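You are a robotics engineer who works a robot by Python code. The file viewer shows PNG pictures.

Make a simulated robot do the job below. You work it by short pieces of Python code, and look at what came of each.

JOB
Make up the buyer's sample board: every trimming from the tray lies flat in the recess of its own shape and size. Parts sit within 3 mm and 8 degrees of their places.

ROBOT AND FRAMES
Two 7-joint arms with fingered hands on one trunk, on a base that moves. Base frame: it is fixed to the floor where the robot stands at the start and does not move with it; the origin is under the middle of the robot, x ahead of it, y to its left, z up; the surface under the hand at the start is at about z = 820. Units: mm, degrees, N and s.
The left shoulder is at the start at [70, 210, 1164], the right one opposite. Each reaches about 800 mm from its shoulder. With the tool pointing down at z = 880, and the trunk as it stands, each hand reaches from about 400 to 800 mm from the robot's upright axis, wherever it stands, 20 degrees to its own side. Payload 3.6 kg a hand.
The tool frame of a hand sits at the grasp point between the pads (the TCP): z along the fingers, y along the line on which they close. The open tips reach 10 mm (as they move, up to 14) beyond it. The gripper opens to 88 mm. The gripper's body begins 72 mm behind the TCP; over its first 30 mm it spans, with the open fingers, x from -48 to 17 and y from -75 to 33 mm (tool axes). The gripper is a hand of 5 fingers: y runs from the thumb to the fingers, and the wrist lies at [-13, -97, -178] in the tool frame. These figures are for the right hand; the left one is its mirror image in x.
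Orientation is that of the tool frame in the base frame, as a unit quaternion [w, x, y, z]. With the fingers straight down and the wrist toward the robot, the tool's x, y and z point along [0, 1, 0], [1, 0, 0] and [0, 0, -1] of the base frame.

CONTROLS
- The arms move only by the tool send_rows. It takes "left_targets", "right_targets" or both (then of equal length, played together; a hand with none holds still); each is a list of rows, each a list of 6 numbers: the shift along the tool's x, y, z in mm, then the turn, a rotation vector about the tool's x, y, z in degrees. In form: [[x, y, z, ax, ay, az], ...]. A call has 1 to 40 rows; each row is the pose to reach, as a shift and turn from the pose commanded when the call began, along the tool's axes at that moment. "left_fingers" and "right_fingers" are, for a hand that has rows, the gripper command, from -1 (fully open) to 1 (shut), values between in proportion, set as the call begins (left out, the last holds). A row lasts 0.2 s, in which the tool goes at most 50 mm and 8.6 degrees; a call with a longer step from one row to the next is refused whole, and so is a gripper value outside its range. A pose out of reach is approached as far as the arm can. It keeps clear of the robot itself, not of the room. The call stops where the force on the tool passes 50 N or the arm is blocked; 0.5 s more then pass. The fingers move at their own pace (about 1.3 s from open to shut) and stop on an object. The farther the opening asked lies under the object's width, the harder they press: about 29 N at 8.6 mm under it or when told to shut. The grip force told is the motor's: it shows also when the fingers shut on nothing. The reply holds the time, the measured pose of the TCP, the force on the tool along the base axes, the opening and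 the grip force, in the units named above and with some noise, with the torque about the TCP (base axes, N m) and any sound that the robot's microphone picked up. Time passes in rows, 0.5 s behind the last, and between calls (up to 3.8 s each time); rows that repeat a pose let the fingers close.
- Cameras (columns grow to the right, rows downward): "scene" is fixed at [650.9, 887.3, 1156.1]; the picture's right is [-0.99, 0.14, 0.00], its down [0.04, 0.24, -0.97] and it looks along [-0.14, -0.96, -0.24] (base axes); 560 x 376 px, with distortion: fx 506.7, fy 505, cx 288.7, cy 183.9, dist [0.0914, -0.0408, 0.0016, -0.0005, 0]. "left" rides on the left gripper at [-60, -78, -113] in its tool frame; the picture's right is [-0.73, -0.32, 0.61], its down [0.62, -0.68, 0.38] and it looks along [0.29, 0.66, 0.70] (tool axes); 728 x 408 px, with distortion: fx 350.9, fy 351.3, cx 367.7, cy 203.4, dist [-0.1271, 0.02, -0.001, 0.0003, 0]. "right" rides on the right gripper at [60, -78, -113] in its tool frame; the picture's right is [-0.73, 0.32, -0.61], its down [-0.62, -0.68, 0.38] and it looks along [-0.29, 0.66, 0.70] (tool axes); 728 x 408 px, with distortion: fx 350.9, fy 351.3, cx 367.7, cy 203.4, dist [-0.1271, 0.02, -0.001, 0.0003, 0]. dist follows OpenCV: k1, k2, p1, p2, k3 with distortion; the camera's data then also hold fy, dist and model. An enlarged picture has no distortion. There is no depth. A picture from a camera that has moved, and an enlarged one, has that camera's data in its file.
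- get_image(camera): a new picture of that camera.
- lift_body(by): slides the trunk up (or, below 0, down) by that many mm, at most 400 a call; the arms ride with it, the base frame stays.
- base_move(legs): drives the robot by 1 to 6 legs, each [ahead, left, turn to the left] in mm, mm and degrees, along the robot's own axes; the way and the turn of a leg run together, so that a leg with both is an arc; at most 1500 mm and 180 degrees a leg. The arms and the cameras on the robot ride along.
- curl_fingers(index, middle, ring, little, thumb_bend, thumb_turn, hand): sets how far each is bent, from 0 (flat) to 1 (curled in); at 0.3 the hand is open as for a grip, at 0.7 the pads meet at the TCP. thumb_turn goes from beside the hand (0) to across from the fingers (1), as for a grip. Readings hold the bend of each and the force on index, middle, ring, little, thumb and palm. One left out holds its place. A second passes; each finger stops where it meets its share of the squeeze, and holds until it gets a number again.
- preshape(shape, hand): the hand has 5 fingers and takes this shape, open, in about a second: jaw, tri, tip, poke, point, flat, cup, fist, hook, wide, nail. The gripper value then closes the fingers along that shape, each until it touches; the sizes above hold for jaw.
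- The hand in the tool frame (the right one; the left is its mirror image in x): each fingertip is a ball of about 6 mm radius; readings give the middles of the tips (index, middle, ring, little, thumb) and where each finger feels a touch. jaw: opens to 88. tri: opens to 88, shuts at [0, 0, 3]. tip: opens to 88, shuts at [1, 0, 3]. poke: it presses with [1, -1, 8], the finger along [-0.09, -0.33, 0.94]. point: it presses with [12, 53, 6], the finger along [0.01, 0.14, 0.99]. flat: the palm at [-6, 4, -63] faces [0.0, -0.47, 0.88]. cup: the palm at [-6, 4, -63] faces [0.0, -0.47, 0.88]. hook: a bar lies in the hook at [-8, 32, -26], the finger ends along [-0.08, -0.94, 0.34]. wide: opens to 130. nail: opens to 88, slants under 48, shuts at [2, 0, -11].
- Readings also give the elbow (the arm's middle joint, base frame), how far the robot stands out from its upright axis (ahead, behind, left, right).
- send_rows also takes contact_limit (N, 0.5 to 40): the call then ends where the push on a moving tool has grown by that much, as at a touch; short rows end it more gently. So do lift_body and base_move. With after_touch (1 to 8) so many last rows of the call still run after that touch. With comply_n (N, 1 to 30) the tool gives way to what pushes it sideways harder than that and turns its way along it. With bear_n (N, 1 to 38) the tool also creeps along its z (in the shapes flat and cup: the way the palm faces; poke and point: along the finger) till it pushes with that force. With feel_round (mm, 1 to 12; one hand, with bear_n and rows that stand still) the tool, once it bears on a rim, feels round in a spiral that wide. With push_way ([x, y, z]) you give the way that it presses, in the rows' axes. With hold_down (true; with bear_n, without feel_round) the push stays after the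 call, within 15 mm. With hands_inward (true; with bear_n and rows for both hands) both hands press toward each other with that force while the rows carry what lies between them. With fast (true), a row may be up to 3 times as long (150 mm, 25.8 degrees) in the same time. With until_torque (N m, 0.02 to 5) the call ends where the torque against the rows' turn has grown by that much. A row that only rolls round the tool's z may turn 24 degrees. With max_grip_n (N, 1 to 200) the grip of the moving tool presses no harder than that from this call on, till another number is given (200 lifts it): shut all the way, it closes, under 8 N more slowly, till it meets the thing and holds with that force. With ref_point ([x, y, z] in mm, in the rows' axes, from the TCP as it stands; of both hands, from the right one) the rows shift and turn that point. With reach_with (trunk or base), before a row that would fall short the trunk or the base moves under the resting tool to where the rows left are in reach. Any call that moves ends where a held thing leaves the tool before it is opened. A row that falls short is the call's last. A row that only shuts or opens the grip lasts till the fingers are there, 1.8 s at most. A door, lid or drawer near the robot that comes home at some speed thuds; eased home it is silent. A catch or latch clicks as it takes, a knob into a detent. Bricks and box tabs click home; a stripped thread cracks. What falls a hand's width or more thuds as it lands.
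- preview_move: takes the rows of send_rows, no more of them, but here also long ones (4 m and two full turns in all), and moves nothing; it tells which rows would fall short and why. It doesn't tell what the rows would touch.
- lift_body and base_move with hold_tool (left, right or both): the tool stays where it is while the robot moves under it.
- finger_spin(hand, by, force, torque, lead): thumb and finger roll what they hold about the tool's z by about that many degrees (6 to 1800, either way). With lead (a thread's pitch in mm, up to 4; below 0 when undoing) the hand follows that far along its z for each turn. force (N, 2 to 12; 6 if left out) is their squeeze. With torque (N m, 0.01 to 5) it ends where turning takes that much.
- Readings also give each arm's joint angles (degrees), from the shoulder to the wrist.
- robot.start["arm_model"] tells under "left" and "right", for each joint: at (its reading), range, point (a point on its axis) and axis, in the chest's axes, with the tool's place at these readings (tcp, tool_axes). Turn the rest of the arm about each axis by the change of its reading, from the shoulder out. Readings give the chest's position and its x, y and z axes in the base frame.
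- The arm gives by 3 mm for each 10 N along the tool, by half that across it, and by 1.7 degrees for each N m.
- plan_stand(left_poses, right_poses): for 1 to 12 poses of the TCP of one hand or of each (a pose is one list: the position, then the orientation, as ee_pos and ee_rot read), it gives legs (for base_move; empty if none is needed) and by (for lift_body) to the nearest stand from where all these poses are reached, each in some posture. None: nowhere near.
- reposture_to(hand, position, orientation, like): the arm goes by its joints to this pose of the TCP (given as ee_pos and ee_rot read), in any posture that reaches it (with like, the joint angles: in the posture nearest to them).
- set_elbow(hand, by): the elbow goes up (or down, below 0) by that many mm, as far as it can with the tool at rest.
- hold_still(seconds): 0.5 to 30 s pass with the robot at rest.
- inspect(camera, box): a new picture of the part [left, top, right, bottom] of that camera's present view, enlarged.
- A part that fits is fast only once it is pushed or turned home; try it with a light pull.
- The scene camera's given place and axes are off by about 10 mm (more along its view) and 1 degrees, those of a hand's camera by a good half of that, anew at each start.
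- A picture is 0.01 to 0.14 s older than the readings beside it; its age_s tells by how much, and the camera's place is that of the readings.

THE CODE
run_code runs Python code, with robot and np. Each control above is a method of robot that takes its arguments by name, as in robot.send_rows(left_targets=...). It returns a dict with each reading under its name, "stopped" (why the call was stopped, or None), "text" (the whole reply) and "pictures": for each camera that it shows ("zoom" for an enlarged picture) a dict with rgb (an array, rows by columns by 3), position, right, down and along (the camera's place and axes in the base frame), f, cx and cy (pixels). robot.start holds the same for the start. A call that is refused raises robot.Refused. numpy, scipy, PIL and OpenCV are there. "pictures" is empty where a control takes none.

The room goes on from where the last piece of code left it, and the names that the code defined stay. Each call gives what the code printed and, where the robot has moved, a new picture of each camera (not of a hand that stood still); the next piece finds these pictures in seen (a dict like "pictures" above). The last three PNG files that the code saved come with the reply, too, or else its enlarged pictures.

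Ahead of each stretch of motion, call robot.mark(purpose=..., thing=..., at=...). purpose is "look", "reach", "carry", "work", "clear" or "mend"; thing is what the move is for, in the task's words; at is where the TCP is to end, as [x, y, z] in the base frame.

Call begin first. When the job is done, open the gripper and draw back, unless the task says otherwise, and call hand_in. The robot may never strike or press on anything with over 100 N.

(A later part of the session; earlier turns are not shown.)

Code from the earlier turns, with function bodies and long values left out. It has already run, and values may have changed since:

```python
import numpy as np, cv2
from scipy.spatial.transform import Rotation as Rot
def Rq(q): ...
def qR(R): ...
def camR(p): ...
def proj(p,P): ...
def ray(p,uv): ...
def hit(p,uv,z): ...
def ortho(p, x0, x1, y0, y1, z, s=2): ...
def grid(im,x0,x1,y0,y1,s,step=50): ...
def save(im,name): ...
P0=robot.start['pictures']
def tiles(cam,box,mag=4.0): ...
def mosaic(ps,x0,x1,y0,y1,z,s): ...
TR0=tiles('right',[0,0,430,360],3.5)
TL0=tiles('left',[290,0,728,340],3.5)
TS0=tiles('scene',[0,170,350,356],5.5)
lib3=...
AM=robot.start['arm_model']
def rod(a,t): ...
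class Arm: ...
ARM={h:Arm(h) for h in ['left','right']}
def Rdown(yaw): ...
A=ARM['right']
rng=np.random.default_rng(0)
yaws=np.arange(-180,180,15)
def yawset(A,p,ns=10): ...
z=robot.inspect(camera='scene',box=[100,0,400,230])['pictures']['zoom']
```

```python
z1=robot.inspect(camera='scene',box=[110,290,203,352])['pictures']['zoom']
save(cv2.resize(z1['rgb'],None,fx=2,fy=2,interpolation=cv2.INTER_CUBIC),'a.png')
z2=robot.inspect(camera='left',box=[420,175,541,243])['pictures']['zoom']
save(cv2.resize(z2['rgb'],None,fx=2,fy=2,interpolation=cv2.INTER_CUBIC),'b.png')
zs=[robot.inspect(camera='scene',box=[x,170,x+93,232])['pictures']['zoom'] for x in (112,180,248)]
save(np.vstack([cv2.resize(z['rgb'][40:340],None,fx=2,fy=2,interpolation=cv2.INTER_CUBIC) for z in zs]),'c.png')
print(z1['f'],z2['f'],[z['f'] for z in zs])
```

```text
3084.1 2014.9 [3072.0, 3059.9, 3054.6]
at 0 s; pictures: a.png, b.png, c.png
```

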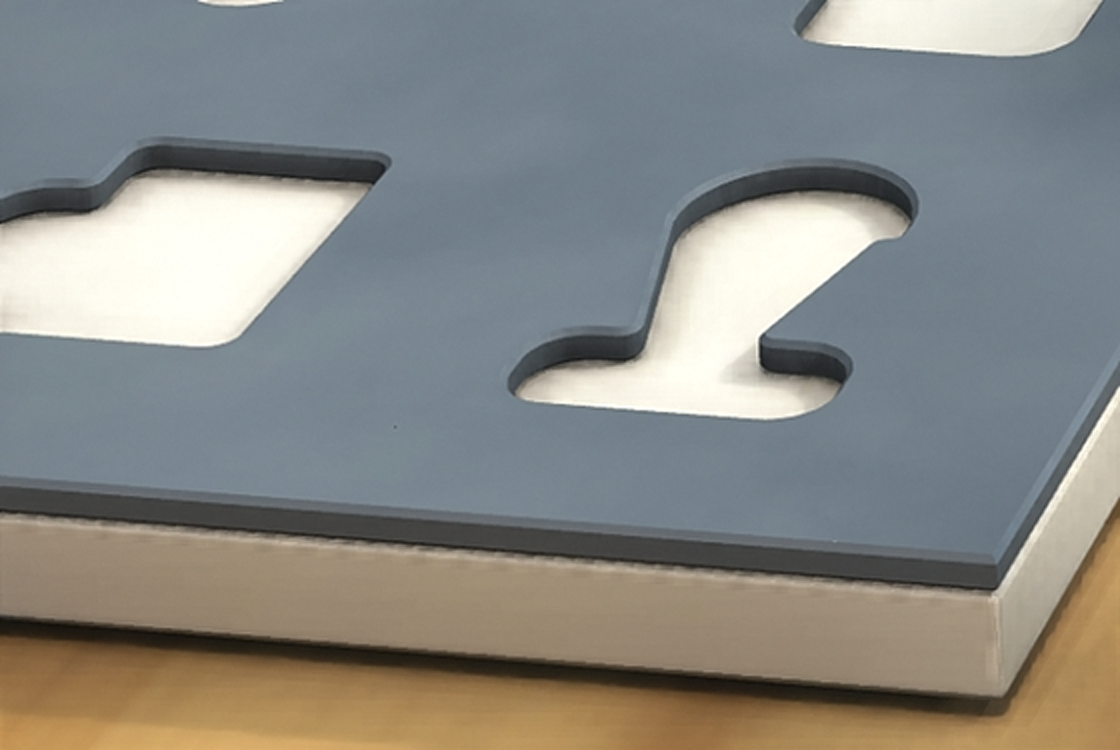

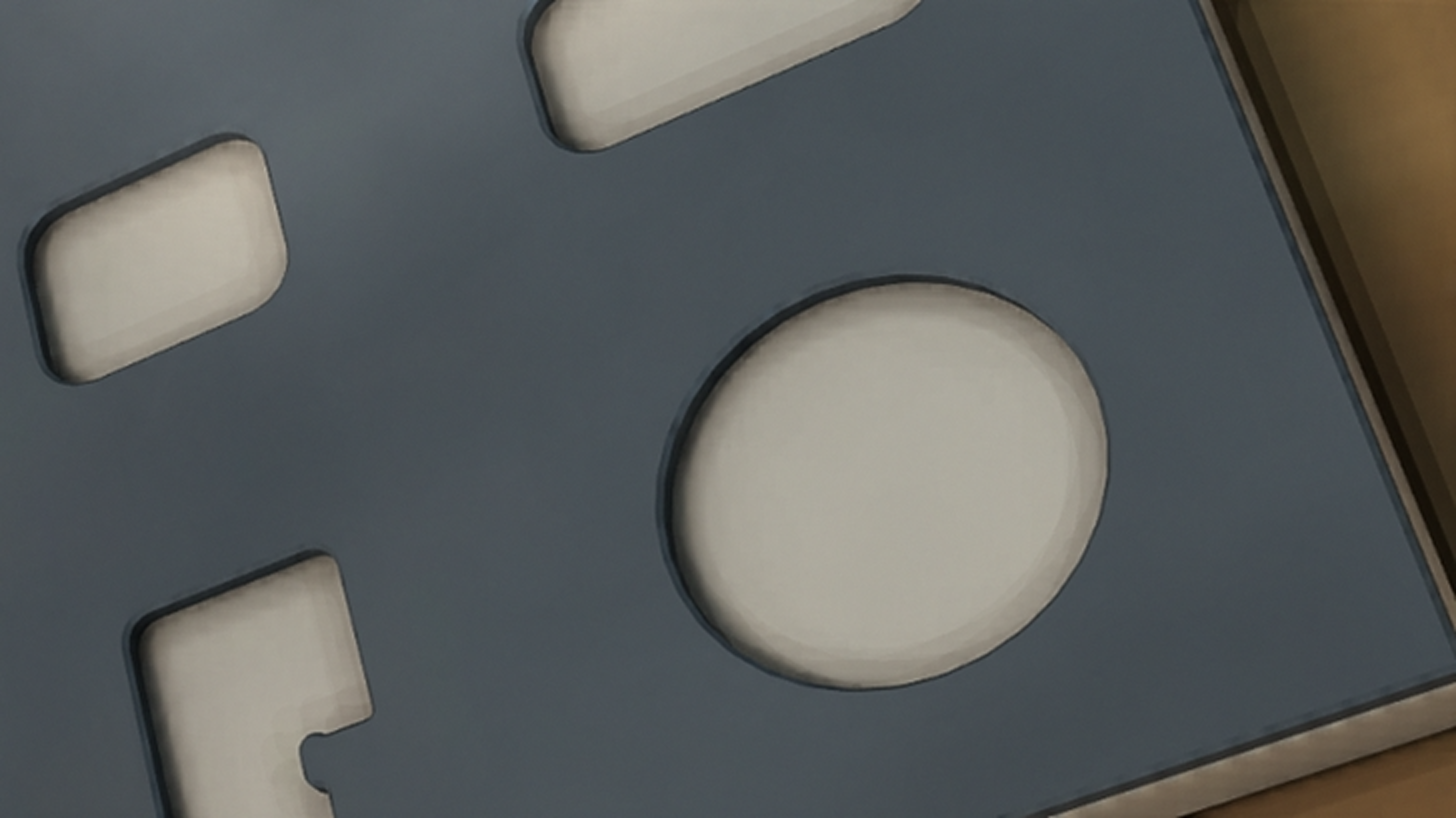

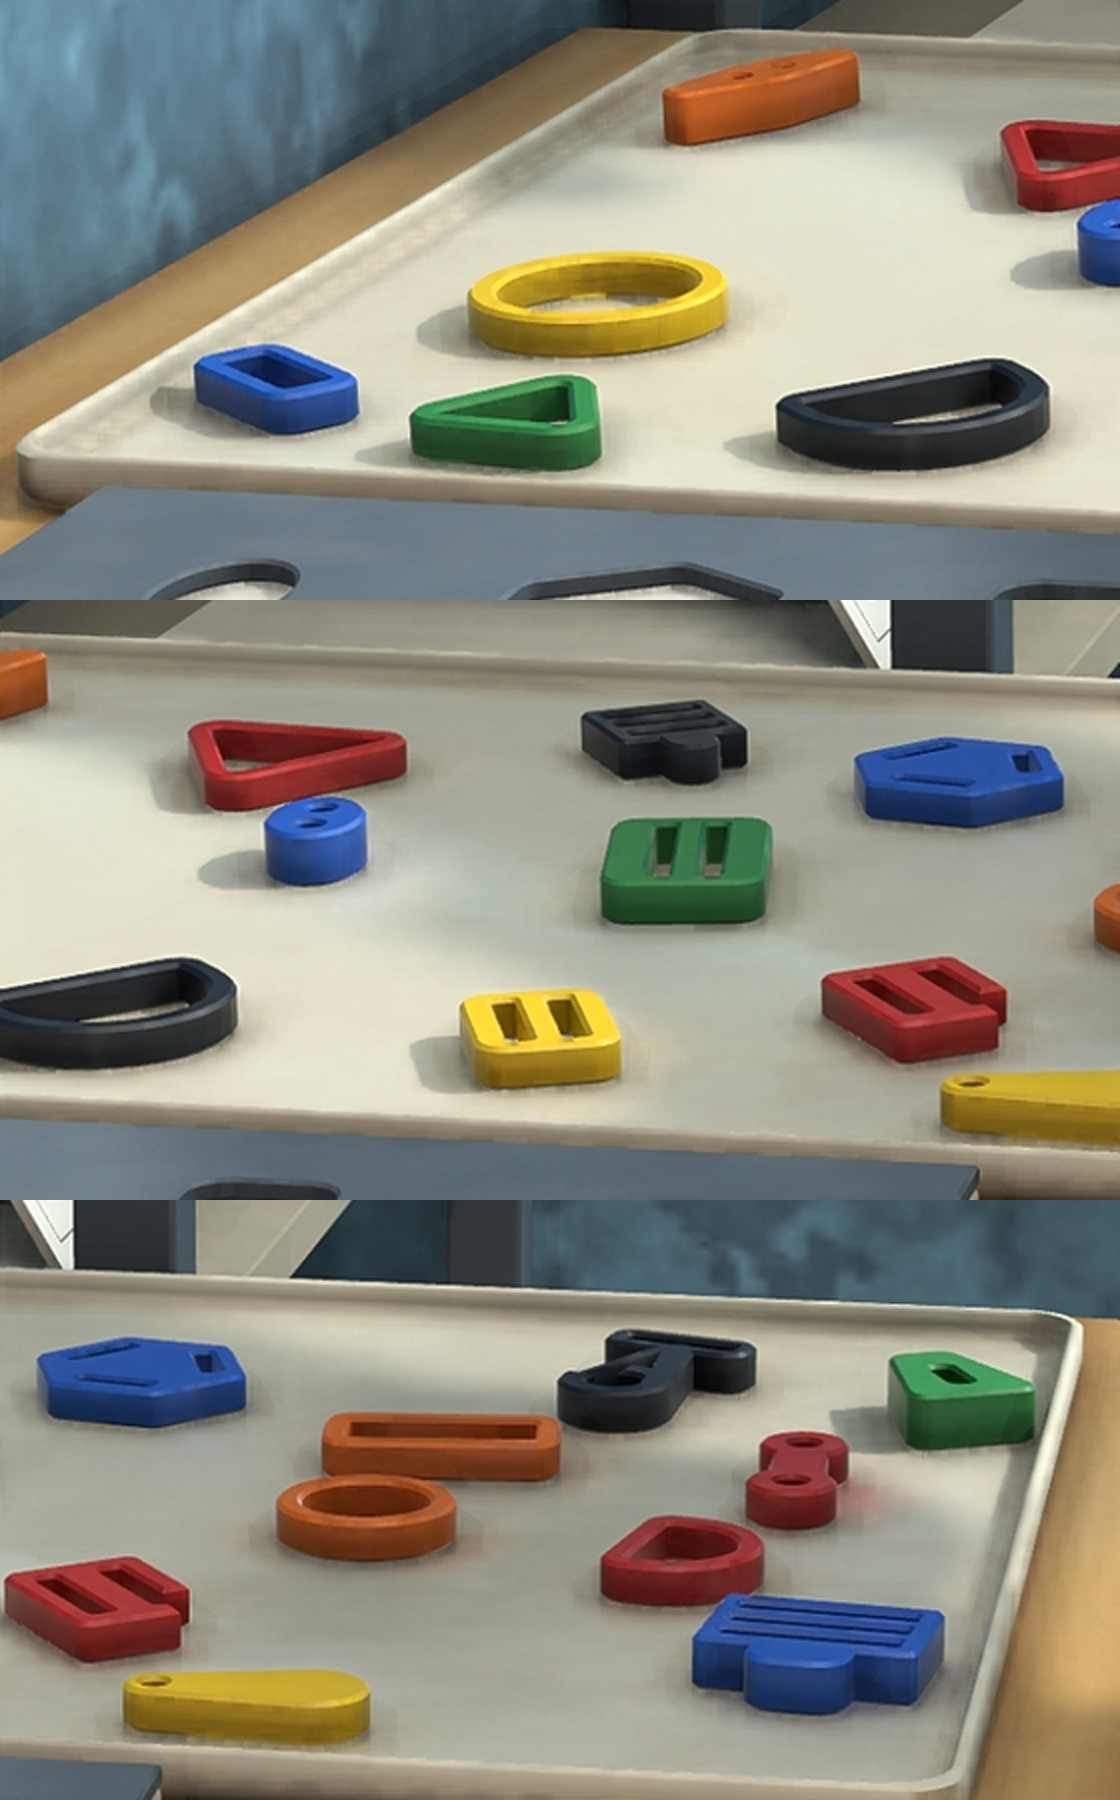

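```python
lib4=r'''
from scipy.optimize import least_squares
from scipy.ndimage import gaussian_filter1d, map_coordinates, gaussian_filter
from scipy.spatial import cKDTree
def R2(a): a=np.radians(a); return np.array([[np.cos(a),-np.sin(a)],[np.sin(a),np.cos(a)]])
def wrap(a,p=360): return (a+p/2)%p-p/2
def resamp(C,step=0.5):
    C2=np.vstack([C,C[:1]]); d=np.r_[0,np.cumsum(np.linalg.norm(np.diff(C2,axis=0),axis=1))]
    n=int(d[-1]/step); t=np.arange(n)*d[-1]/n
    return np.c_[np.interp(t,d,C2[:,0]),np.interp(t,d,C2[:,1])]
def area(C): return 0.5*np.sum(C[:,0]*np.roll(C[:,1],-1)-C[:,1]*np.roll(C[:,0],-1))
def centroid(C):
    cr=C[:,0]*np.roll(C[:,1],-1)-C[:,1]*np.roll(C[:,0],-1); return ((C+np.roll(C,-1,0))*cr[:,None]).sum(0)/(3*cr.sum())
def normals(C,sg=1.5):
    S=gaussian_filter1d(C,sg,axis=0,mode='wrap'); T=np.roll(S,-1,0)-np.roll(S,1,0); T/=np.linalg.norm(T,axis=1)[:,None]
    return np.c_[T[:,1],-T[:,0]]
def mcontour(mask,x1,y1,s,at):
    cs,_=cv2.findContours(mask.astype(np.uint8),cv2.RETR_EXTERNAL,cv2.CHAIN_APPROX_NONE)
    pt=((y1-at[1])*s,(x1-at[0])*s)
    cs=[c for c in cs if cv2.contourArea(c)>60*s*s]
    c=max(cs,key=lambda c:cv2.pointPolygonTest(c,pt,True))[:,0].astype(float)
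    C=np.c_[x1-(c[:,1]+.5)/s,y1-(c[:,0]+.5)/s]
    if area(C)<0: C=C[::-1]
    C=resamp(gaussian_filter1d(C,2,axis=0,mode='wrap'))
    return C+normals(C)*0.5/s
def white_outline(ps,at,zt,dep=3.5,cham=0.6,s=8,r=40):
    x0,x1,y0,y1=at[0]-r,at[0]+r,at[1]-r,at[1]+r
    im=mosaic(ps,x0,x1,y0,y1,zt,s).astype(float)
    red=im[...,0]; top=np.median(red); fl=np.percentile(red,97)
    m=red>top+0.3*(fl-top)
    C=mcontour(m,x1,y1,s,at); N=normals(C,2); cam=ps[0]['position']
    d=(C-cam[:2])/(cam[2]-zt)   # shift for each mm of depth
    far=(d*N).sum(1)
    off=np.where(far>0,far*dep,-np.maximum(0,np.minimum(cham,(-far-0)*cham)))
    # far side: the white edge is the wall's foot
    W=np.where((far>0)[:,None],C+d*dep,C+d*np.where(-far<1,cham,0)[:,None]-N*np.where(-far<1,0,cham)[:,None])
    return resamp(gaussian_filter1d(resamp(W),1,axis=0,mode='wrap'))
'''
exec(lib4)
names=['bloop','dumb','klock','redD','oval','toggle','gtri','trap','oring','hex','block','rtri','pull','yglide','oloop','snap','gglide','blackD','ghook','yring']
scn_px=dict(zip(names,[(338,208),(525,264),(707,315),(895,377),(1085,428),(290,370),(473,432),(658,482),(850,533),(1038,588),(240,537),(437,572),(617,640),(803,692),(988,746),(190,686),(382,742),(563,792),(755,845),(940,905)]))
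OS={n:white_outline(TS0,(1000-p[1]/2.4,350-p[0]/2.4),832) for n,p in scn_px.items()}
left_px=dict(klock=(510,218),redD=(669,276),oval=(827,322),trap=(473,360),oring=(630,405),hex=(784,455),rtri=(280,425),pull=(436,492),yglide=(588,538),oloop=(742,588),blackD=(386,617),ghook=(543,666),yring=(699,721))
ZT=835.5
OL={}
for n,p in left_px.items():
    q=np.array([980-p[1]/2,300-p[0]/2,828]); c=P0['left']['position']; q=c+(q-c)*(ZT-c[2])/(828-c[2])
    OL[n]=white_outline(TL0,q[:2],ZT)
a=np.array([centroid(OS[n]) for n in OL]); b=np.array([centroid(OL[n]) for n in OL])
H,_=cv2.findHomography(a,b); print(np.round(cv2.perspectiveTransform(a[None],H)[0]-b,2).T)
OS2={n:resamp(cv2.perspectiveTransform(C[None],H)[0]) for n,C in OS.items()}
im=mosaic(TL0,540,970,-190,340,ZT,3)
def draw(im,C,x1,y1,s,col,closed=True):
    cv2.polylines(im,[np.round(np.c_[(y1-C[:,1])*s-.5,(x1-C[:,0])*s-.5]*16).astype(np.int32)],closed,col,1,cv2.LINE_AA,4)
for n in OS2: draw(im,OS2[n],970,340,3,(255,0,0))
for n in OL: draw(im,OL[n],970,340,3,(0,255,0))
save(im,'a.png')
cen=np.array([centroid(OS2[n]) for n in names])
def bbc(C,th): 
    L=C@R2(th); return (L.max(0)+L.min(0))/2, L.max(0)-L.min(0)
for n in names: print(n,np.round(bbc(OS2[n],-17.1),1).tolist(), np.round(bbc(OL[n],-17.1),1).tolist() if n in OL else '')
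```

```text
[[-0.18  0.16 -0.18 -0.06  0.13  0.06  0.22  0.02  0.14 -0.05 -0.32 -0.02
   0.08]
 [ 0.04  0.33 -0.23 -0.02 -0.15 -0.12  0.08 -0.24  0.12  0.19 -0.1   0.09
   0.01]]
bloop [[813.7, 451.8], [20.5, 35.0]] 
dumb [[812.8, 371.0], [19.3, 46.9]] 
klock [[811.2, 291.1], [30.1, 38.2]] [[811.5, 291.0], [31.4, 38.1]]
redD [[810.2, 210.6], [28.9, 35.7]] [[810.3, 210.7], [29.8, 35.5]]
oval [[809.4, 130.3], [21.5, 30.6]] [[809.5, 130.8], [21.9, 31.0]]
toggle [[744.9, 452.0], [50.4, 16.8]] 
gtri [[743.3, 372.2], [34.2, 35.3]] 
trap [[742.2, 291.2], [34.9, 28.6]] [[742.4, 291.3], [36.3, 27.6]]
oring [[741.7, 211.0], [36.4, 35.8]] [[741.6, 211.4], [37.1, 35.6]]
hex [[740.5, 131.4], [43.9, 46.8]] [[740.5, 131.1], [44.0, 46.9]]
block [[675.9, 452.3], [39.6, 41.2]] 
rtri [[675.6, 372.5], [45.1, 48.0]] [[675.2, 372.0], [46.4, 49.2]]
pull [[673.7, 291.8], [20.6, 44.3]] [[673.6, 292.0], [21.8, 43.8]]
yglide [[672.9, 211.5], [28.2, 36.1]] [[672.8, 211.6], [28.5, 34.9]]
oloop [[671.8, 131.7], [25.9, 48.7]] [[671.7, 131.8], [26.0, 48.2]]
snap [[607.7, 452.9], [34.2, 52.1]] 
gglide [[606.4, 372.3], [34.1, 48.6]] 
blackD [[605.2, 292.1], [49.4, 37.6]] [[605.4, 292.5], [49.9, 36.5]]
ghook [[604.4, 212.1], [37.9, 29.3]] [[604.3, 212.3], [37.9, 28.0]]
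yring [[603.3, 132.4], [50.7, 49.6]] [[603.1, 132.3], [50.7, 48.5]]
at 0 s; pictures: a.png
```

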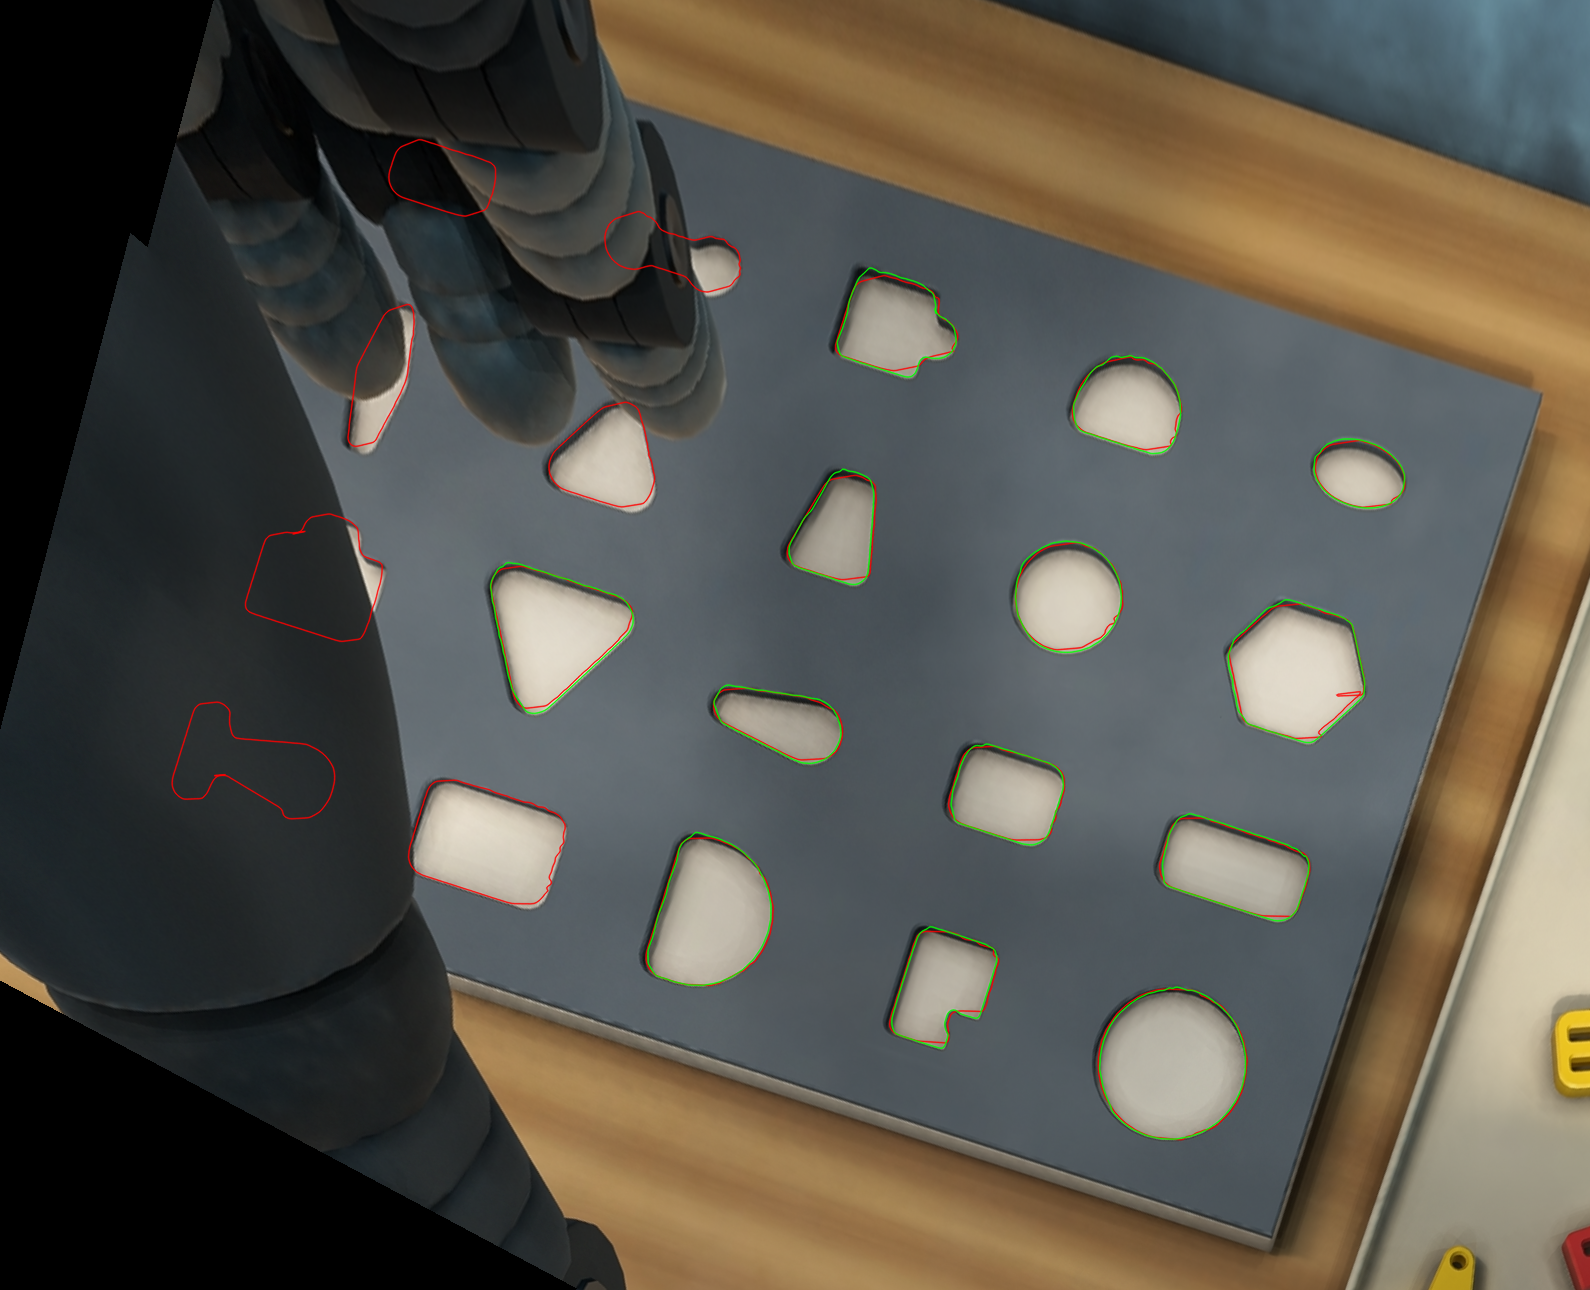

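```python
lib5=r'''
def sample(ps,P):
    sh=P.shape[:-1]; P=P.reshape(-1,3); out=np.full((len(P),3),np.nan); best=np.zeros(len(P))
    for p in ps:
        uv=proj(p,P); h,w=p['rgb'].shape[:2]
        mg=np.minimum(np.minimum(uv[:,0]-1,w-2-uv[:,0]),np.minimum(uv[:,1]-1,h-2-uv[:,1]))
        sc=np.where(mg>0,np.minimum(mg,25)/25*p['f']+mg*1e-3,0)
        k=sc>best
        if not k.any(): continue
        best[k]=sc[k]
        for c in range(3): out[k,c]=map_coordinates(p['rgb'][...,c],[uv[k,1],uv[k,0]],order=1,output=float)
    return out.reshape(sh+(3,))
COL=dict(bloop='b',dumb='r',klock='k',redD='r',oval='b',toggle='o',gtri='g',trap='g',oring='o',hex='b',block='b',rtri='r',pull='y',yglide='y',oloop='o',snap='k',gglide='g',blackD='k',ghook='r',yring='y')
def partness(rgb,c):
    r,g,b=[rgb[...,i]+6 for i in range(3)]; S=r+g+b
    if c=='r': return (r-g)/S/0.36
    if c=='o': return (r-b)/S/0.42
    if c=='y': return ((r+g)/2-b)/S/0.36
    if c=='g': return (g-r)/S/0.28
    if c=='b': return (b-r)/S/0.40
    if c=='k': return -np.log(r/60)/1.0
def T4(x,y,z,yaw,rx=0,ry=0):
    T=np.eye(4); T[:3,:3]=Rot.from_euler('z',yaw,degrees=True).as_matrix()@Rot.from_rotvec(np.radians([rx,ry,0])).as_matrix(); T[:3,3]=[x,y,z]; return T
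def ap(T,P): return P@T[:3,:3].T+T[:3,3]
inv=np.linalg.inv
def inside(C,Q,mg=0.0):
    s=8; lo=C.min(0)-3; hi=C.max(0)+3
    m=np.zeros((int((hi[1]-lo[1])*s)+1,int((hi[0]-lo[0])*s)+1),np.uint8); cv2.fillPoly(m,[np.round((C-lo)*s).astype(np.int32)],1)
    D=cv2.distanceTransform(m,cv2.DIST_L2,3)/s
    return map_coordinates(D,[(Q[...,1]-lo[1])*s,(Q[...,0]-lo[0])*s],order=1,cval=0)>mg
BEV=0.8
def sil(C,h,cam,bev=None):
    # silhouette points of the prism over C, camera at cam (local frame)
    bev=BEV if bev is None else bev
    N=normals(C); d=(C-cam[:2])/(cam[2]-h/2); k=(d*N).sum(1)
    z=np.where(k>0,np.where(k>1,h,h-bev),0.); off=np.where(k>1,-bev,0.)
    P=np.c_[C+N*off[:,None],z]
    zs=np.linspace(0,h-bev,8); Q=P[:,None,:2]+N[:,None]*0.25-d[:,None]*(zs[None]-z[:,None])[...,None]
    ok=~inside(C,Q,0.1).any(1)
    return P,N,ok,k
def edges(ps,T,P,N,fun,w,lo=0.45,hi=0.6,sg=0.15):
    t=np.arange(-w-1,w+1.001,0.06); N3=np.c_[N,np.zeros(len(N))]
    rgb=sample(ps,ap(T,P[:,None]+t[None,:,None]*N3[:,None])); f=fun(rgb)
    bad=np.isnan(f).any(1); f=np.nan_to_num(f)
    g=-gaussian_filter1d(f,sg/0.06,axis=1,order=1)/0.06
    m=int(0.6/0.06); fs=gaussian_filter1d(f,2,axis=1); fin=np.roll(fs,m,1); fout=np.roll(fs,-m,1)
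    sc=g*(fin>lo)*(fout<hi)*(np.abs(t)<=w)*np.exp(-0.5*(t/w)**2)
    j=sc.argmax(1); i=np.arange(len(P)); ok=(sc[i,j]>0.25)&~bad&((fin-fout)[i,j]>0.25)
    j=np.clip(j,1,len(t)-2); a,b,c=g[i,j-1],g[i,j],g[i,j+1]; dj=np.clip(0.5*(a-c)/np.minimum(a-2*b+c,-1e-9),-1,1)
    tt=t[j]+dj*0.06
    return ap(T,P+tt[:,None]*N3),ok,tt
def resid(T,cam,E,P,N):
    Ti=inv(T); c=ap(Ti,cam); e=ap(Ti,E); q=c+(e-c)*((P[:,2]-c[2])/(e[:,2]-c[2]))[:,None]
    return ((q-P)[:,:2]*N).sum(1)
'''
exec(lib5)
TH=-17.8
REC={};RC={}
for n in names:
    C=OL.get(n,OS2[n]); c,_=bbc(C,TH); REC[n]=C@R2(TH)-c; RC[n]=R2(TH)@c
tray_px=dict(bloop=(431,142,-54),dumb=(461,1038,0),klock=(755,643,150),redD=(348,963,-169),oval=(595,478,-7),toggle=(882,300,-54),gtri=(366,240,-21),trap=(567,1128,63),oring=(431,844,0),hex=(668,773,-17),block=(208,990,-82),rtri=(749,473,-20),pull=(182,764,83),yglide=(298,568,-19),oloop=(537,893,82),snap=(635,1003,-164),gglide=(532,640,-12),blackD=(362,395,135),ghook=(315,720,53),yring=(541,259,0))
HP={n:8. for n in names}; HP.update(toggle=12,oval=11,trap=11,block=9)
def offset(C,d): return resamp(gaussian_filter1d(resamp(C+normals(C,2)*d),1,axis=0,mode='wrap'))
PART={n:offset(REC[n],-1.0) for n in names}
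def fit_part(ps,n,p0,ws=(4,2.5,1.5,1),free=(0,1,3),size=True,prior=None):
    p=np.array(list(p0)+[0]*(7-len(p0)),float); cam=ps[0]['position']; fr=list(free)+([6] if size else [])
    for w in ws:
        T=T4(*p[:6]); P,N,ok,k=sil(PART[n],HP[n],ap(inv(T),cam)); P=P[ok];N=N[ok]
        E,ok2,tt=edges(ps,T,P+np.c_[N*p[6],0*N[:,0]],N,lambda r:partness(r,COL[n]),w); P=P[ok2];N=N[ok2];E=E[ok2]
        def f(x):
            q=p.copy(); q[fr]=x; return np.r_[resid(T4(*q[:6]),cam,E,P,N)-q[6],0.02*(x-p[fr])]
        r=least_squares(f,p[fr],loss='cauchy',f_scale=max(0.15,w/5)); p[fr]=r.x
    return p,np.median(np.abs(r.fun)),ok2.mean(),E
ZF=823.
PT={}
im=mosaic(TR0,330,860,-500,-90,ZF,3)
for n,(c,r,dl) in tray_px.items():
    p,e,fr,E=fit_part(TR0,n,[880-r/2.2,-60-c/2.2,ZF,TH-dl]); PT[n]=p
    s_=''
    try:
        p2,e2,fr2,_=fit_part(TL0,n,[p[0]-2,p[1]-8,ZF,p[3]]); s_=f'L {np.round(p2-p,1)[[0,1,3]]} {p2[6]:.2f} {e2:.2f} {fr2:.2f}'
    except Exception as ex: pass
    print(n,np.round(p[[0,1,3,6]],1),round(e,2),round(fr,2),s_)
    cam=TR0[0]['position']
    for z in (0,HP[n]):
        Q=ap(T4(*p[:6]),np.c_[PART[n],np.full(len(PART[n]),z)]); Q=cam+(Q-cam)*((ZF-cam[2])/(Q[:,2]-cam[2]))[:,None]
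        draw(im,Q,860,-90,3,(255,0,255) if z else (0,255,255))
save(im,'a.png')
```

```text
bloop [ 8.167e+02 -2.548e+02  3.520e+01 -8.000e-01] 0.14 0.84 L [ 3.7 -6.8 -0.8] -0.06 0.14 0.92
dumb [ 4.093e+02 -2.693e+02 -1.660e+01 -2.000e-01] 0.33 0.93 L [-2. -8.  0.] 0.00 0.00 0.00
klock [ 5.876e+02 -4.029e+02 -1.648e+02 -2.000e-01] 0.15 0.86 L [  1.  -10.3  -1.2] 1.67 0.03 0.03
redD [ 440.1 -215.7  150.4    0. ] 0.1 0.99 L [ 1.5 -1.1 -1.2] -0.99 0.07 0.45
oval [ 662.1 -330.6  -10.1   -0.9] 0.13 1.0 L [ 0.3 -3.8 -3.3] -0.55 0.14 1.00
toggle [ 741.2 -460.7   42.6   -0. ] 0.14 0.95 L [-2. -8.  0.] 0.00 0.00 0.00
gtri [ 7.732e+02 -2.253e+02  6.700e+00 -6.000e-01] 0.11 0.92 L [ 3.1 -5.  -1.4] -0.12 0.10 0.92
trap [ 366.8 -318.8  -81.2    0.7] 0.13 0.98 L [-2. -8.  0.] 0.00 0.00 0.00
oring [ 4.964e+02 -2.561e+02 -1.260e+01 -4.000e-01] 0.17 0.9 L [ 0.8 -0.5  1.6] -0.29 0.18 0.93
hex [ 529.1 -363.4    1.5   -0.7] 0.12 0.98 L [-2. -8.  0.] 0.00 0.00 0.00
block [ 4.312e+02 -1.518e+02  6.500e+01  3.000e-01] 0.13 0.93 L [-1.4 -7.5 -0.7] 0.25 0.06 0.35
rtri [ 664.9 -400.8    6.3   -0.8] 0.13 0.95 L [-0.7 -4.9 -1.4] -0.11 0.15 1.00
pull [ 5.328e+02 -1.423e+02 -1.042e+02 -2.000e-01] 0.09 0.96 L [-1.5  1.1 -5.1] 1.25 0.13 0.35
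yglide [ 6.223e+02 -1.954e+02  5.100e+00 -6.000e-01] 0.13 0.92 L [ 2.2 -3.4 -1. ] -0.16 0.05 0.78
oloop [ 473.3 -303.2 -101.7   -0.7] 0.07 0.78 L [-2. -8.  0.] 0.00 0.00 0.00
snap [ 426.7 -347.2  144.5   -3.8] 0.13 0.61 L [-2. -8.  0.] 0.00 0.00 0.00
gglide [ 5.900e+02 -3.012e+02 -6.500e+00 -1.000e-01] 0.1 0.93 L [ 0.1 -2.9 -0.8] 0.08 0.09 0.87
blackD [ 694.8 -218.3 -154.1   -3.5] 0.14 0.4 L [ 1.6 -7.6  0.5] -0.46 0.10 0.25
ghook [ 5.516e+02 -2.029e+02 -7.090e+01  2.000e-01] 0.14 0.99 L [-6.6 -6.8 -0.8] 1.25 0.03 0.21
yring [ 7.632e+02 -3.058e+02 -4.750e+01 -3.000e-01] 0.2 0.99 L [  1.6  -5.6 -10.7] 0.33 0.24 0.98
at 0 s; pictures: a.png
```

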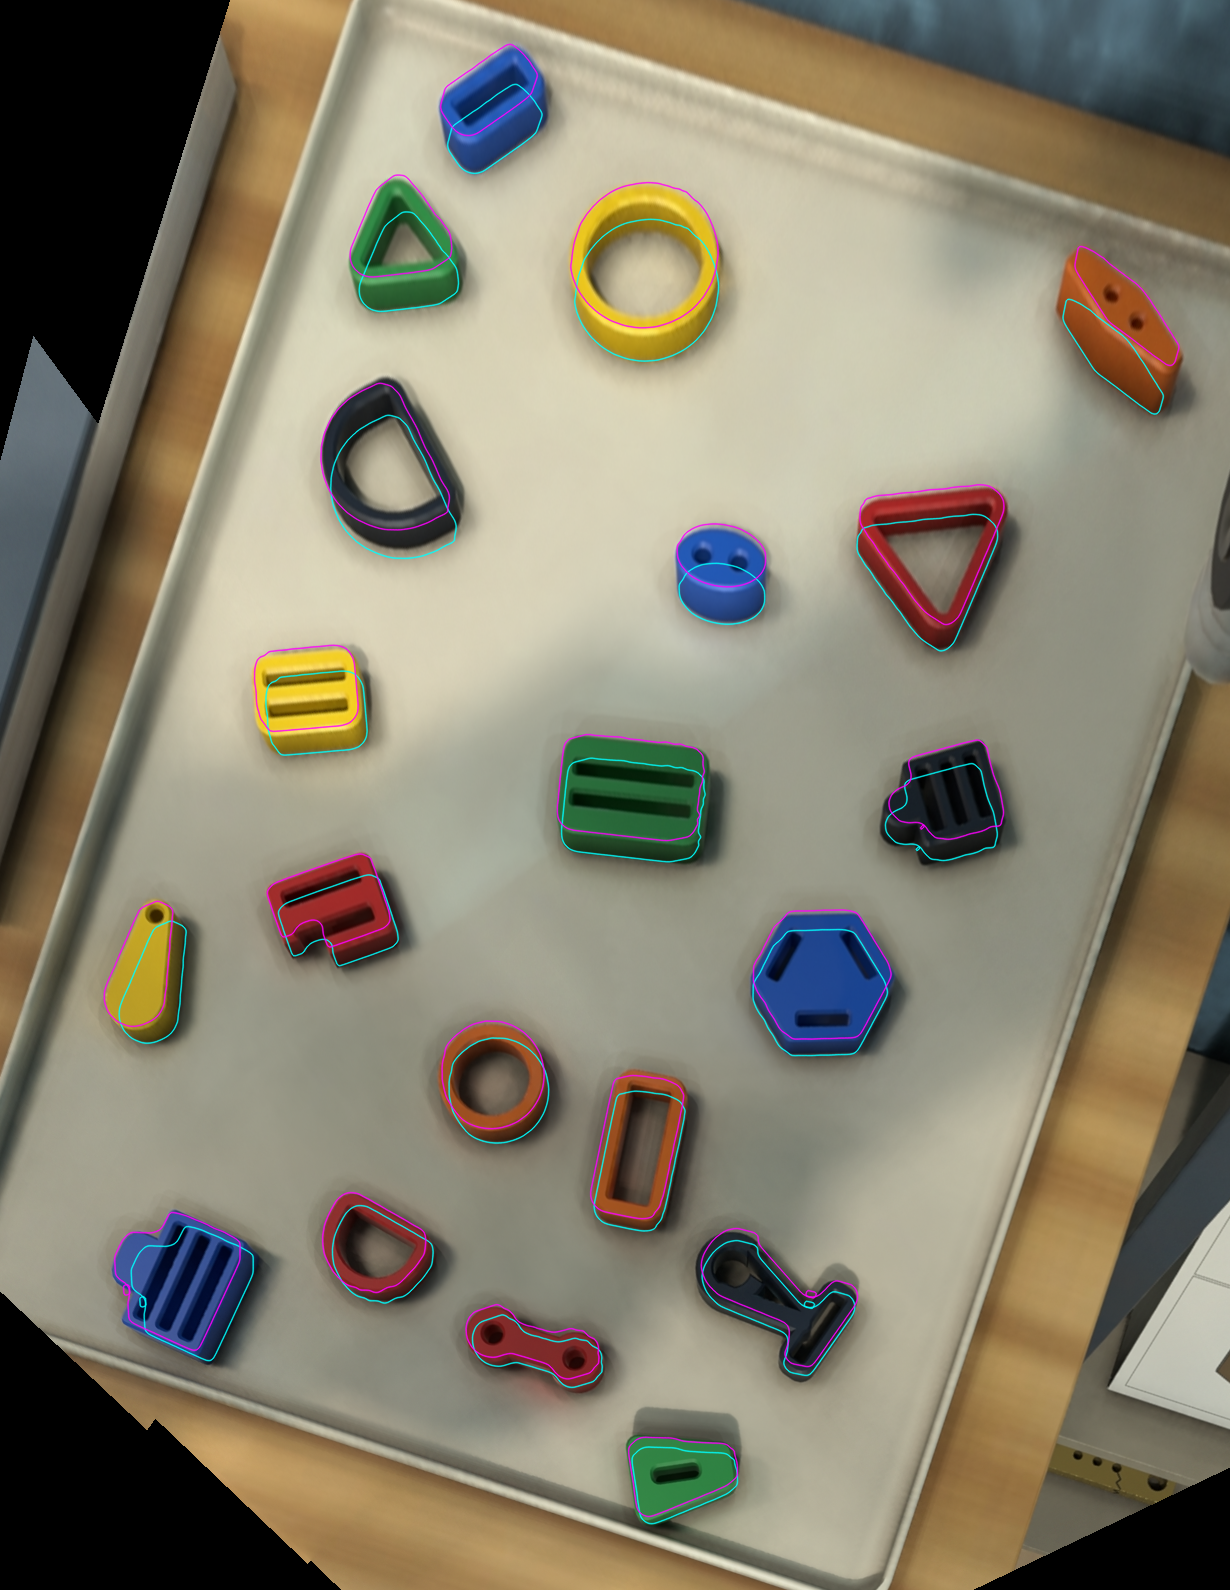

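```python
np.set_printoptions(suppress=True,linewidth=170)
def uv_(P): P=np.asarray(P,float); return np.concatenate([P[...,:2]@R2(TH),P[...,2:]],-1)
def w_(P): P=np.asarray(P,float); return np.concatenate([P[...,:2]@R2(TH).T,P[...,2:]],-1)
z=robot.inspect(camera='right',box=[250,40,728,408])['pictures']['zoom']
save(cv2.resize(P0['right']['rgb'],None,fx=2,fy=2,interpolation=cv2.INTER_CUBIC),'a.png')
save(cv2.resize(P0['left']['rgb'],None,fx=2,fy=2,interpolation=cv2.INTER_CUBIC),'b.png')
# rays of the posts in the scene picture
for px in ([258,62],[258,180],[162,62],[168,178],[291,66],[213,0],[279,62]):
    D=ray(P0['scene'],px); c=P0['scene']['position']
    print(px,[np.round(uv_(c+D*t)).tolist() for t in (1350,1450,1550,1800)])
print('table',uv_(hit(P0['scene'],[[366,188],[361,370]],820)), uv_(hit(P0['right'],[[0,280],[110,405],[185,405],[255,335],[422,155],[322,12]],820)))
print(uv_(hit(P0['left'],[[232,305],[225,405],[330,135],[555,2]],820)))
for n in names: print(n,np.round(uv_(PT[n][:2])),np.round(uv_(RC[n])),round(wrap(TH-PT[n][3])))
```

```text
[258, 62] [[649.0, -272.0, 1143.0], [671.0, -370.0, 1142.0], [693.0, -467.0, 1141.0], [749.0, -711.0, 1139.0]]
[258, 180] [[645.0, -234.0, 839.0], [667.0, -329.0, 815.0], [689.0, -424.0, 792.0], [744.0, -660.0, 733.0]]
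[162, 62] [[877.0, -198.0, 1142.0], [916.0, -290.0, 1141.0], [955.0, -382.0, 1140.0], [1053.0, -612.0, 1138.0]]
[168, 178] [[866.0, -165.0, 852.0], [905.0, -255.0, 829.0], [943.0, -344.0, 807.0], [1039.0, -568.0, 750.0]]
[291, 66] [[565.0, -288.0, 1133.0], [582.0, -387.0, 1132.0], [598.0, -486.0, 1130.0], [638.0, -733.0, 1126.0]]
[213, 0] [[751.0, -238.0, 1290.0], [781.0, -333.0, 1300.0], [811.0, -428.0, 1310.0], [886.0, -665.0, 1334.0]]
[279, 62] [[596.0, -283.0, 1143.0], [614.0, -382.0, 1142.0], [633.0, -480.0, 1141.0], [679.0, -726.0, 1139.0]]
table [[ 361.48619276 -269.37645542  820.        ]
 [ 352.31570775  539.66813191  820.        ]] [[ 355.52657854 -134.67237701  820.        ]
 [ 362.59589014 -259.09851507  820.        ]
 [ 402.81879734 -298.95930418  820.        ]
 [ 487.00407793 -296.46125578  820.        ]
 [ 905.70408786 -269.76997088  820.        ]
 [ 919.46081218   46.17858955  820.        ]]
[[631.27762275 760.36822883 820.        ]
 [418.17342066 756.32734551 820.        ]
 [949.91587594 438.7131636  820.        ]
 [936.10105688 -73.20875522 820.        ]]
bloop [855.   7.] [808. 462.] -53
dumb [ 472. -131.] [808. 381.] -1
klock [ 683. -204.] [808. 301.] 147
redD [485. -71.] [808. 220.] -168
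oval [ 731. -112.] [808. 141.] -8
toggle [ 847. -212.] [739. 461.] -60
gtri [805.  22.] [739. 381.] -24
trap [ 447. -191.] [739. 300.] 63
oring [551. -92.] [739. 220.] -5
hex [ 615. -184.] [739. 140.] -19
block [457. -13.] [670. 460.] -83
rtri [ 756. -178.] [670. 380.] -24
pull [551.  27.] [670. 300.] 86
yglide [652.   4.] [670. 220.] -23
oloop [ 543. -144.] [670. 140.] 84
snap [ 512. -200.] [602. 460.] -162
gglide [ 654. -106.] [602. 380.] -11
blackD [728.   4.] [602. 300.] 136
ghook [587. -25.] [602. 220.] 53
yring [820. -58.] [601. 140.] 30
at 0 s; pictures: a.png, b.png
```

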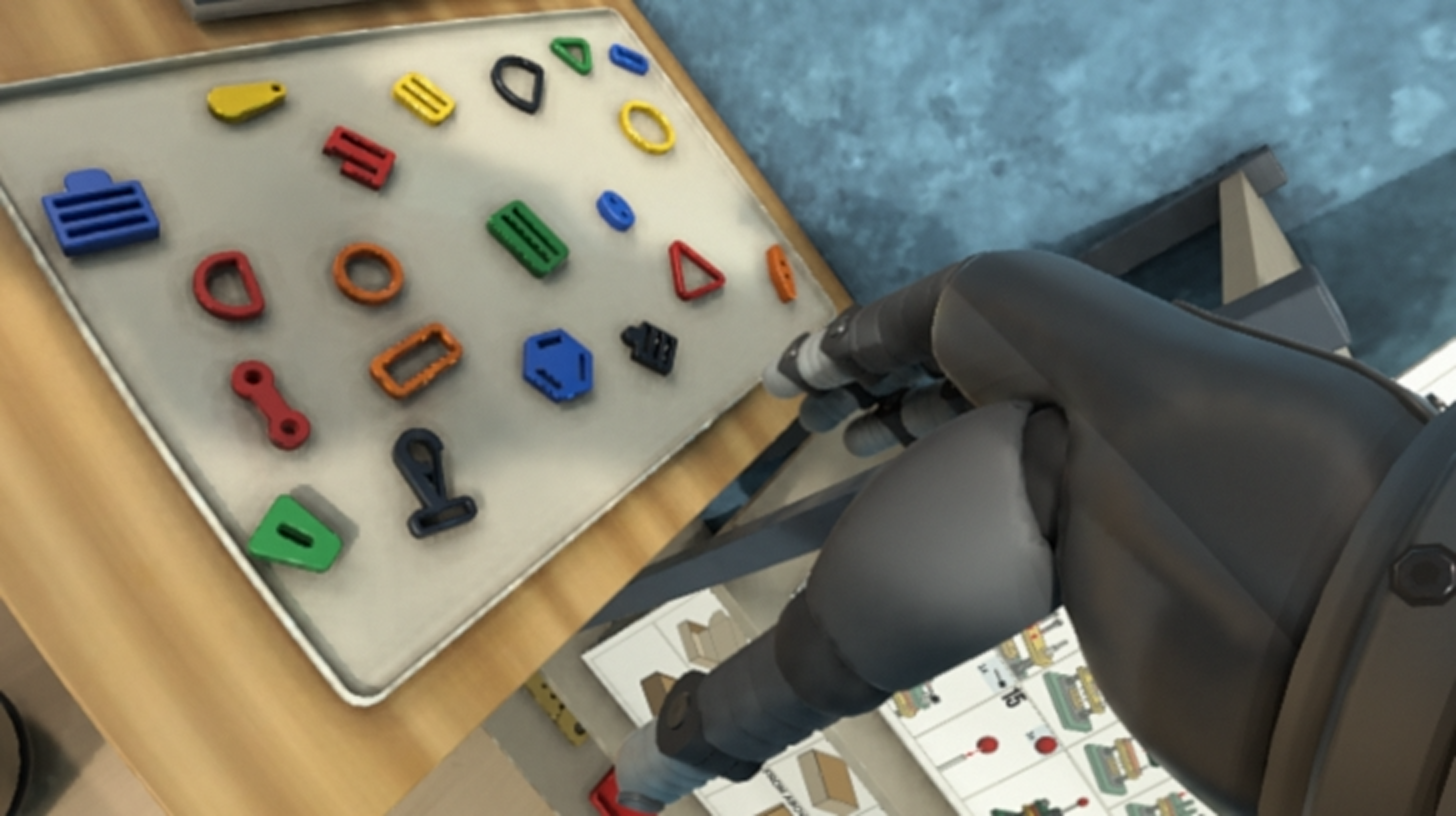

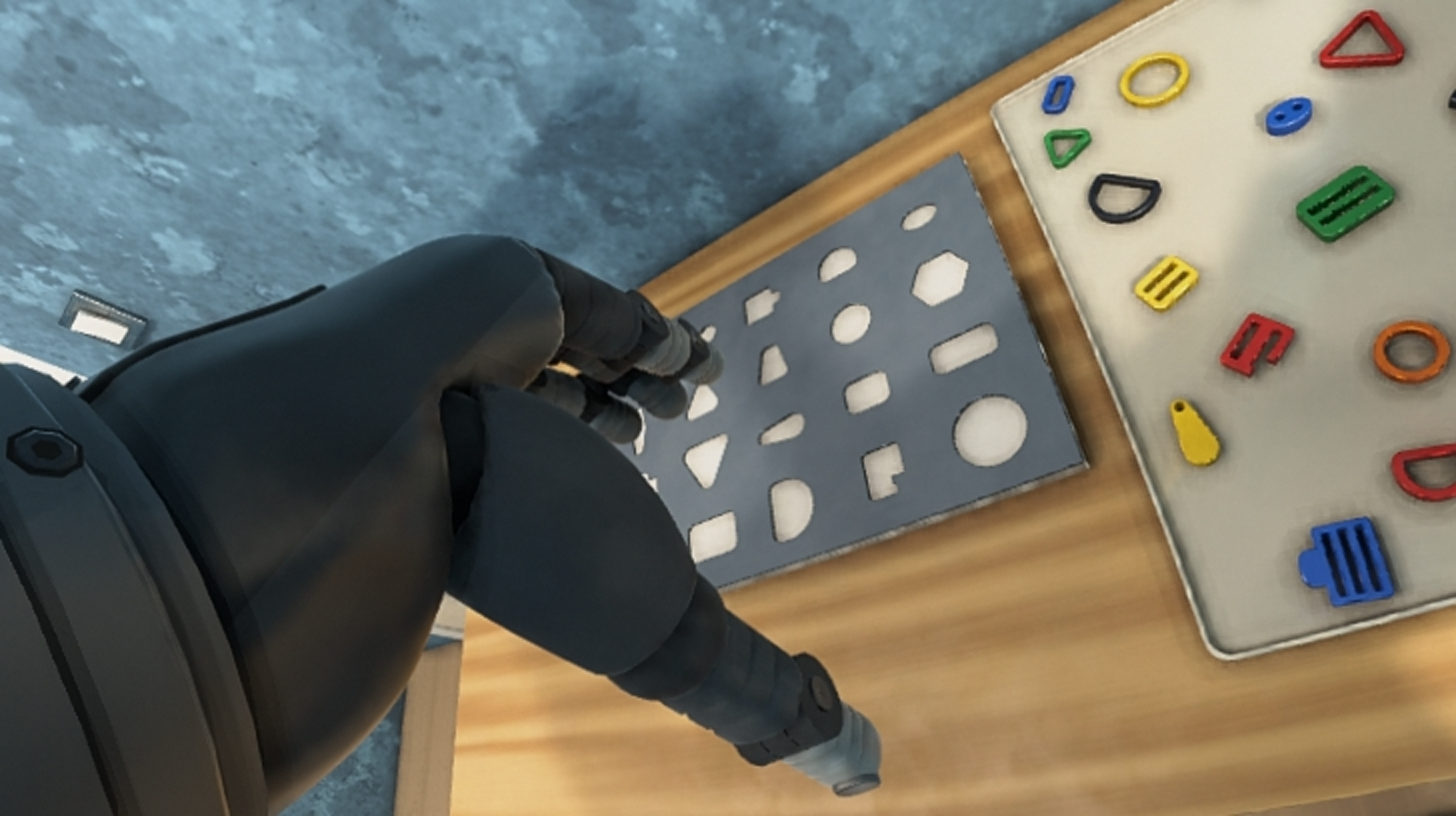

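```python
def tri(obs):
    A=np.zeros((3,3)); b=np.zeros(3)
    for c,D in obs: M=np.eye(3)-np.outer(D,D); A+=M; b+=M@c
    return np.linalg.solve(A,b)
for a,b in (([258,61],[660,152]),([162,61],[636,82])):
    print(np.round(uv_(tri([(P0['scene']['position'],ray(P0['scene'],a)),(P0['right']['position'],ray(P0['right'],b))]))))
import time; t0=time.time()
A=ARM['right']
GX=np.arange(180,801,40); GY=np.arange(-700,381,40); GW=np.arange(-150,181,15)
def reachmap(dz):
    # grows from the start posture outward, so it stays in one family of postures
    Q=np.full((len(GX),len(GY),len(GW),7),np.nan); 
    i0=(list(GX).index(460),list(GY).index(-380),list(GW).index(0))
    q,e,_=A.ik(np.array([460,-380,dz]),Rdown(0)[None],A.at,80,margin=6); Q[i0]=q[0]; front=[i0]
    RT=np.array([Rdown(w) for w in GW]); tried=set()
    while front:
        jobs=[]
        for f in front:
            for ax in range(3):
                for s_ in (-1,1):
                    g=list(f); g[ax]+=s_; g=tuple(g)
                    if 0<=g[ax]<Q.shape[ax] and np.isnan(Q[g][0]): jobs.append((g,f))
        if not jobs: break
        G=np.array([j[0] for j in jobs]); q0=np.array([Q[j[1]] for j in jobs])
        mid=A.rng.mean(1); q0=q0+0.06*(mid-q0)
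        q,e,P=A.ik(np.c_[GX[G[:,0]],GY[G[:,1]],np.full(len(G),dz)],RT[G[:,2]],q0,20,margin=6)
        ok=(e<0.004)&(q[:,3]>22)&(np.abs(q-q0).max(1)<50)
        # keep elbow and wrist off the chest
        for k in (3,4,5): ok&=~((P[:,k,0]<230)&(np.abs(P[:,k,1])<240))
        ok&=P[:,3,2]>dz+130
        front=[]
        for j in np.where(ok)[0]:
            g=jobs[j][0]
            if np.isnan(Q[g][0]): Q[g]=q[j]; front.append(g)
    return Q
RM={dz:reachmap(dz) for dz in (-380,-320,-260,-200)}
print(time.time()-t0)
print(' '*20+''.join('|' if y%90==0 else ' ' for y in GW))
for dz in (-320,-200):
  for x in [380,460,540,620,700]:
    for y in [-540,-380,-220,-60,100]:
        print(f'{dz:5d} {x:5d} {y:5d}   '+''.join('.' if np.isnan(o) else '#' for o in RM[dz][list(GX).index(x),list(GY).index(y),:,0]))
    print()
```

```text
[ 666. -349. 1145.]
[ 941. -350. 1144.]
18.365216732025146
                        |     |     |     |
 -320   380  -540   .###############.......
 -320   380  -380   ....################...
 -320   380  -220   ............###########
 -320   380   -60   ........###############
 -320   380   100   ..........#############

 -320   460  -540   ....###########........
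 -320   460  -380   .....#############.....
 -320   460  -220   .......##############..
 -320   460   -60   .....#################.
 -320   460   100   .........############..

 -320   540  -540   ...###########.........
 -320   540  -380   ....#############......
 -320   540  -220   .....##############....
 -320   540   -60   ......#############....
 -320   540   100   ........###########....

 -320   620  -540   .....######............
 -320   620  -380   ....###########........
 -320   620  -220   .....############......
 -320   620   -60   ......###########......
 -320   620   100   .........#######.......

 -320   700  -540   .......................
 -320   700  -380   ......######...........
 -320   700  -220   ......########.........
 -320   700   -60   ........######.........
 -320   700   100   .......................

 -200   380  -540   .###############.......
 -200   380  -380   ...####..##########....
 -200   380  -220   .............########..
 -200   380   -60   ..............###......
 -200   380   100   .......................

 -200   460  -540   ..#############........
 -200   460  -380   ....#############......
 -200   460  -220   ........###########....
 -200   460   -60   .......................
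 -200   460   100   .......................

 -200   540  -540   ...##########..........
 -200   540  -380   .....##########........
 -200   540  -220   ........########.......
 -200   540   -60   .......................
 -200   540   100   .......................

 -200   620  -540   .......###.............
 -200   620  -380   .......######..........
 -200   620  -220   .......................
 -200   620   -60   .......................
 -200   620   100   .......................

 -200   700  -540   .......................
 -200   700  -380   .......................
 -200   700  -220   .......................
 -200   700   -60   .......................
 -200   700   100   .......................
at 0 s; pictures: none, as the robot has not moved
```

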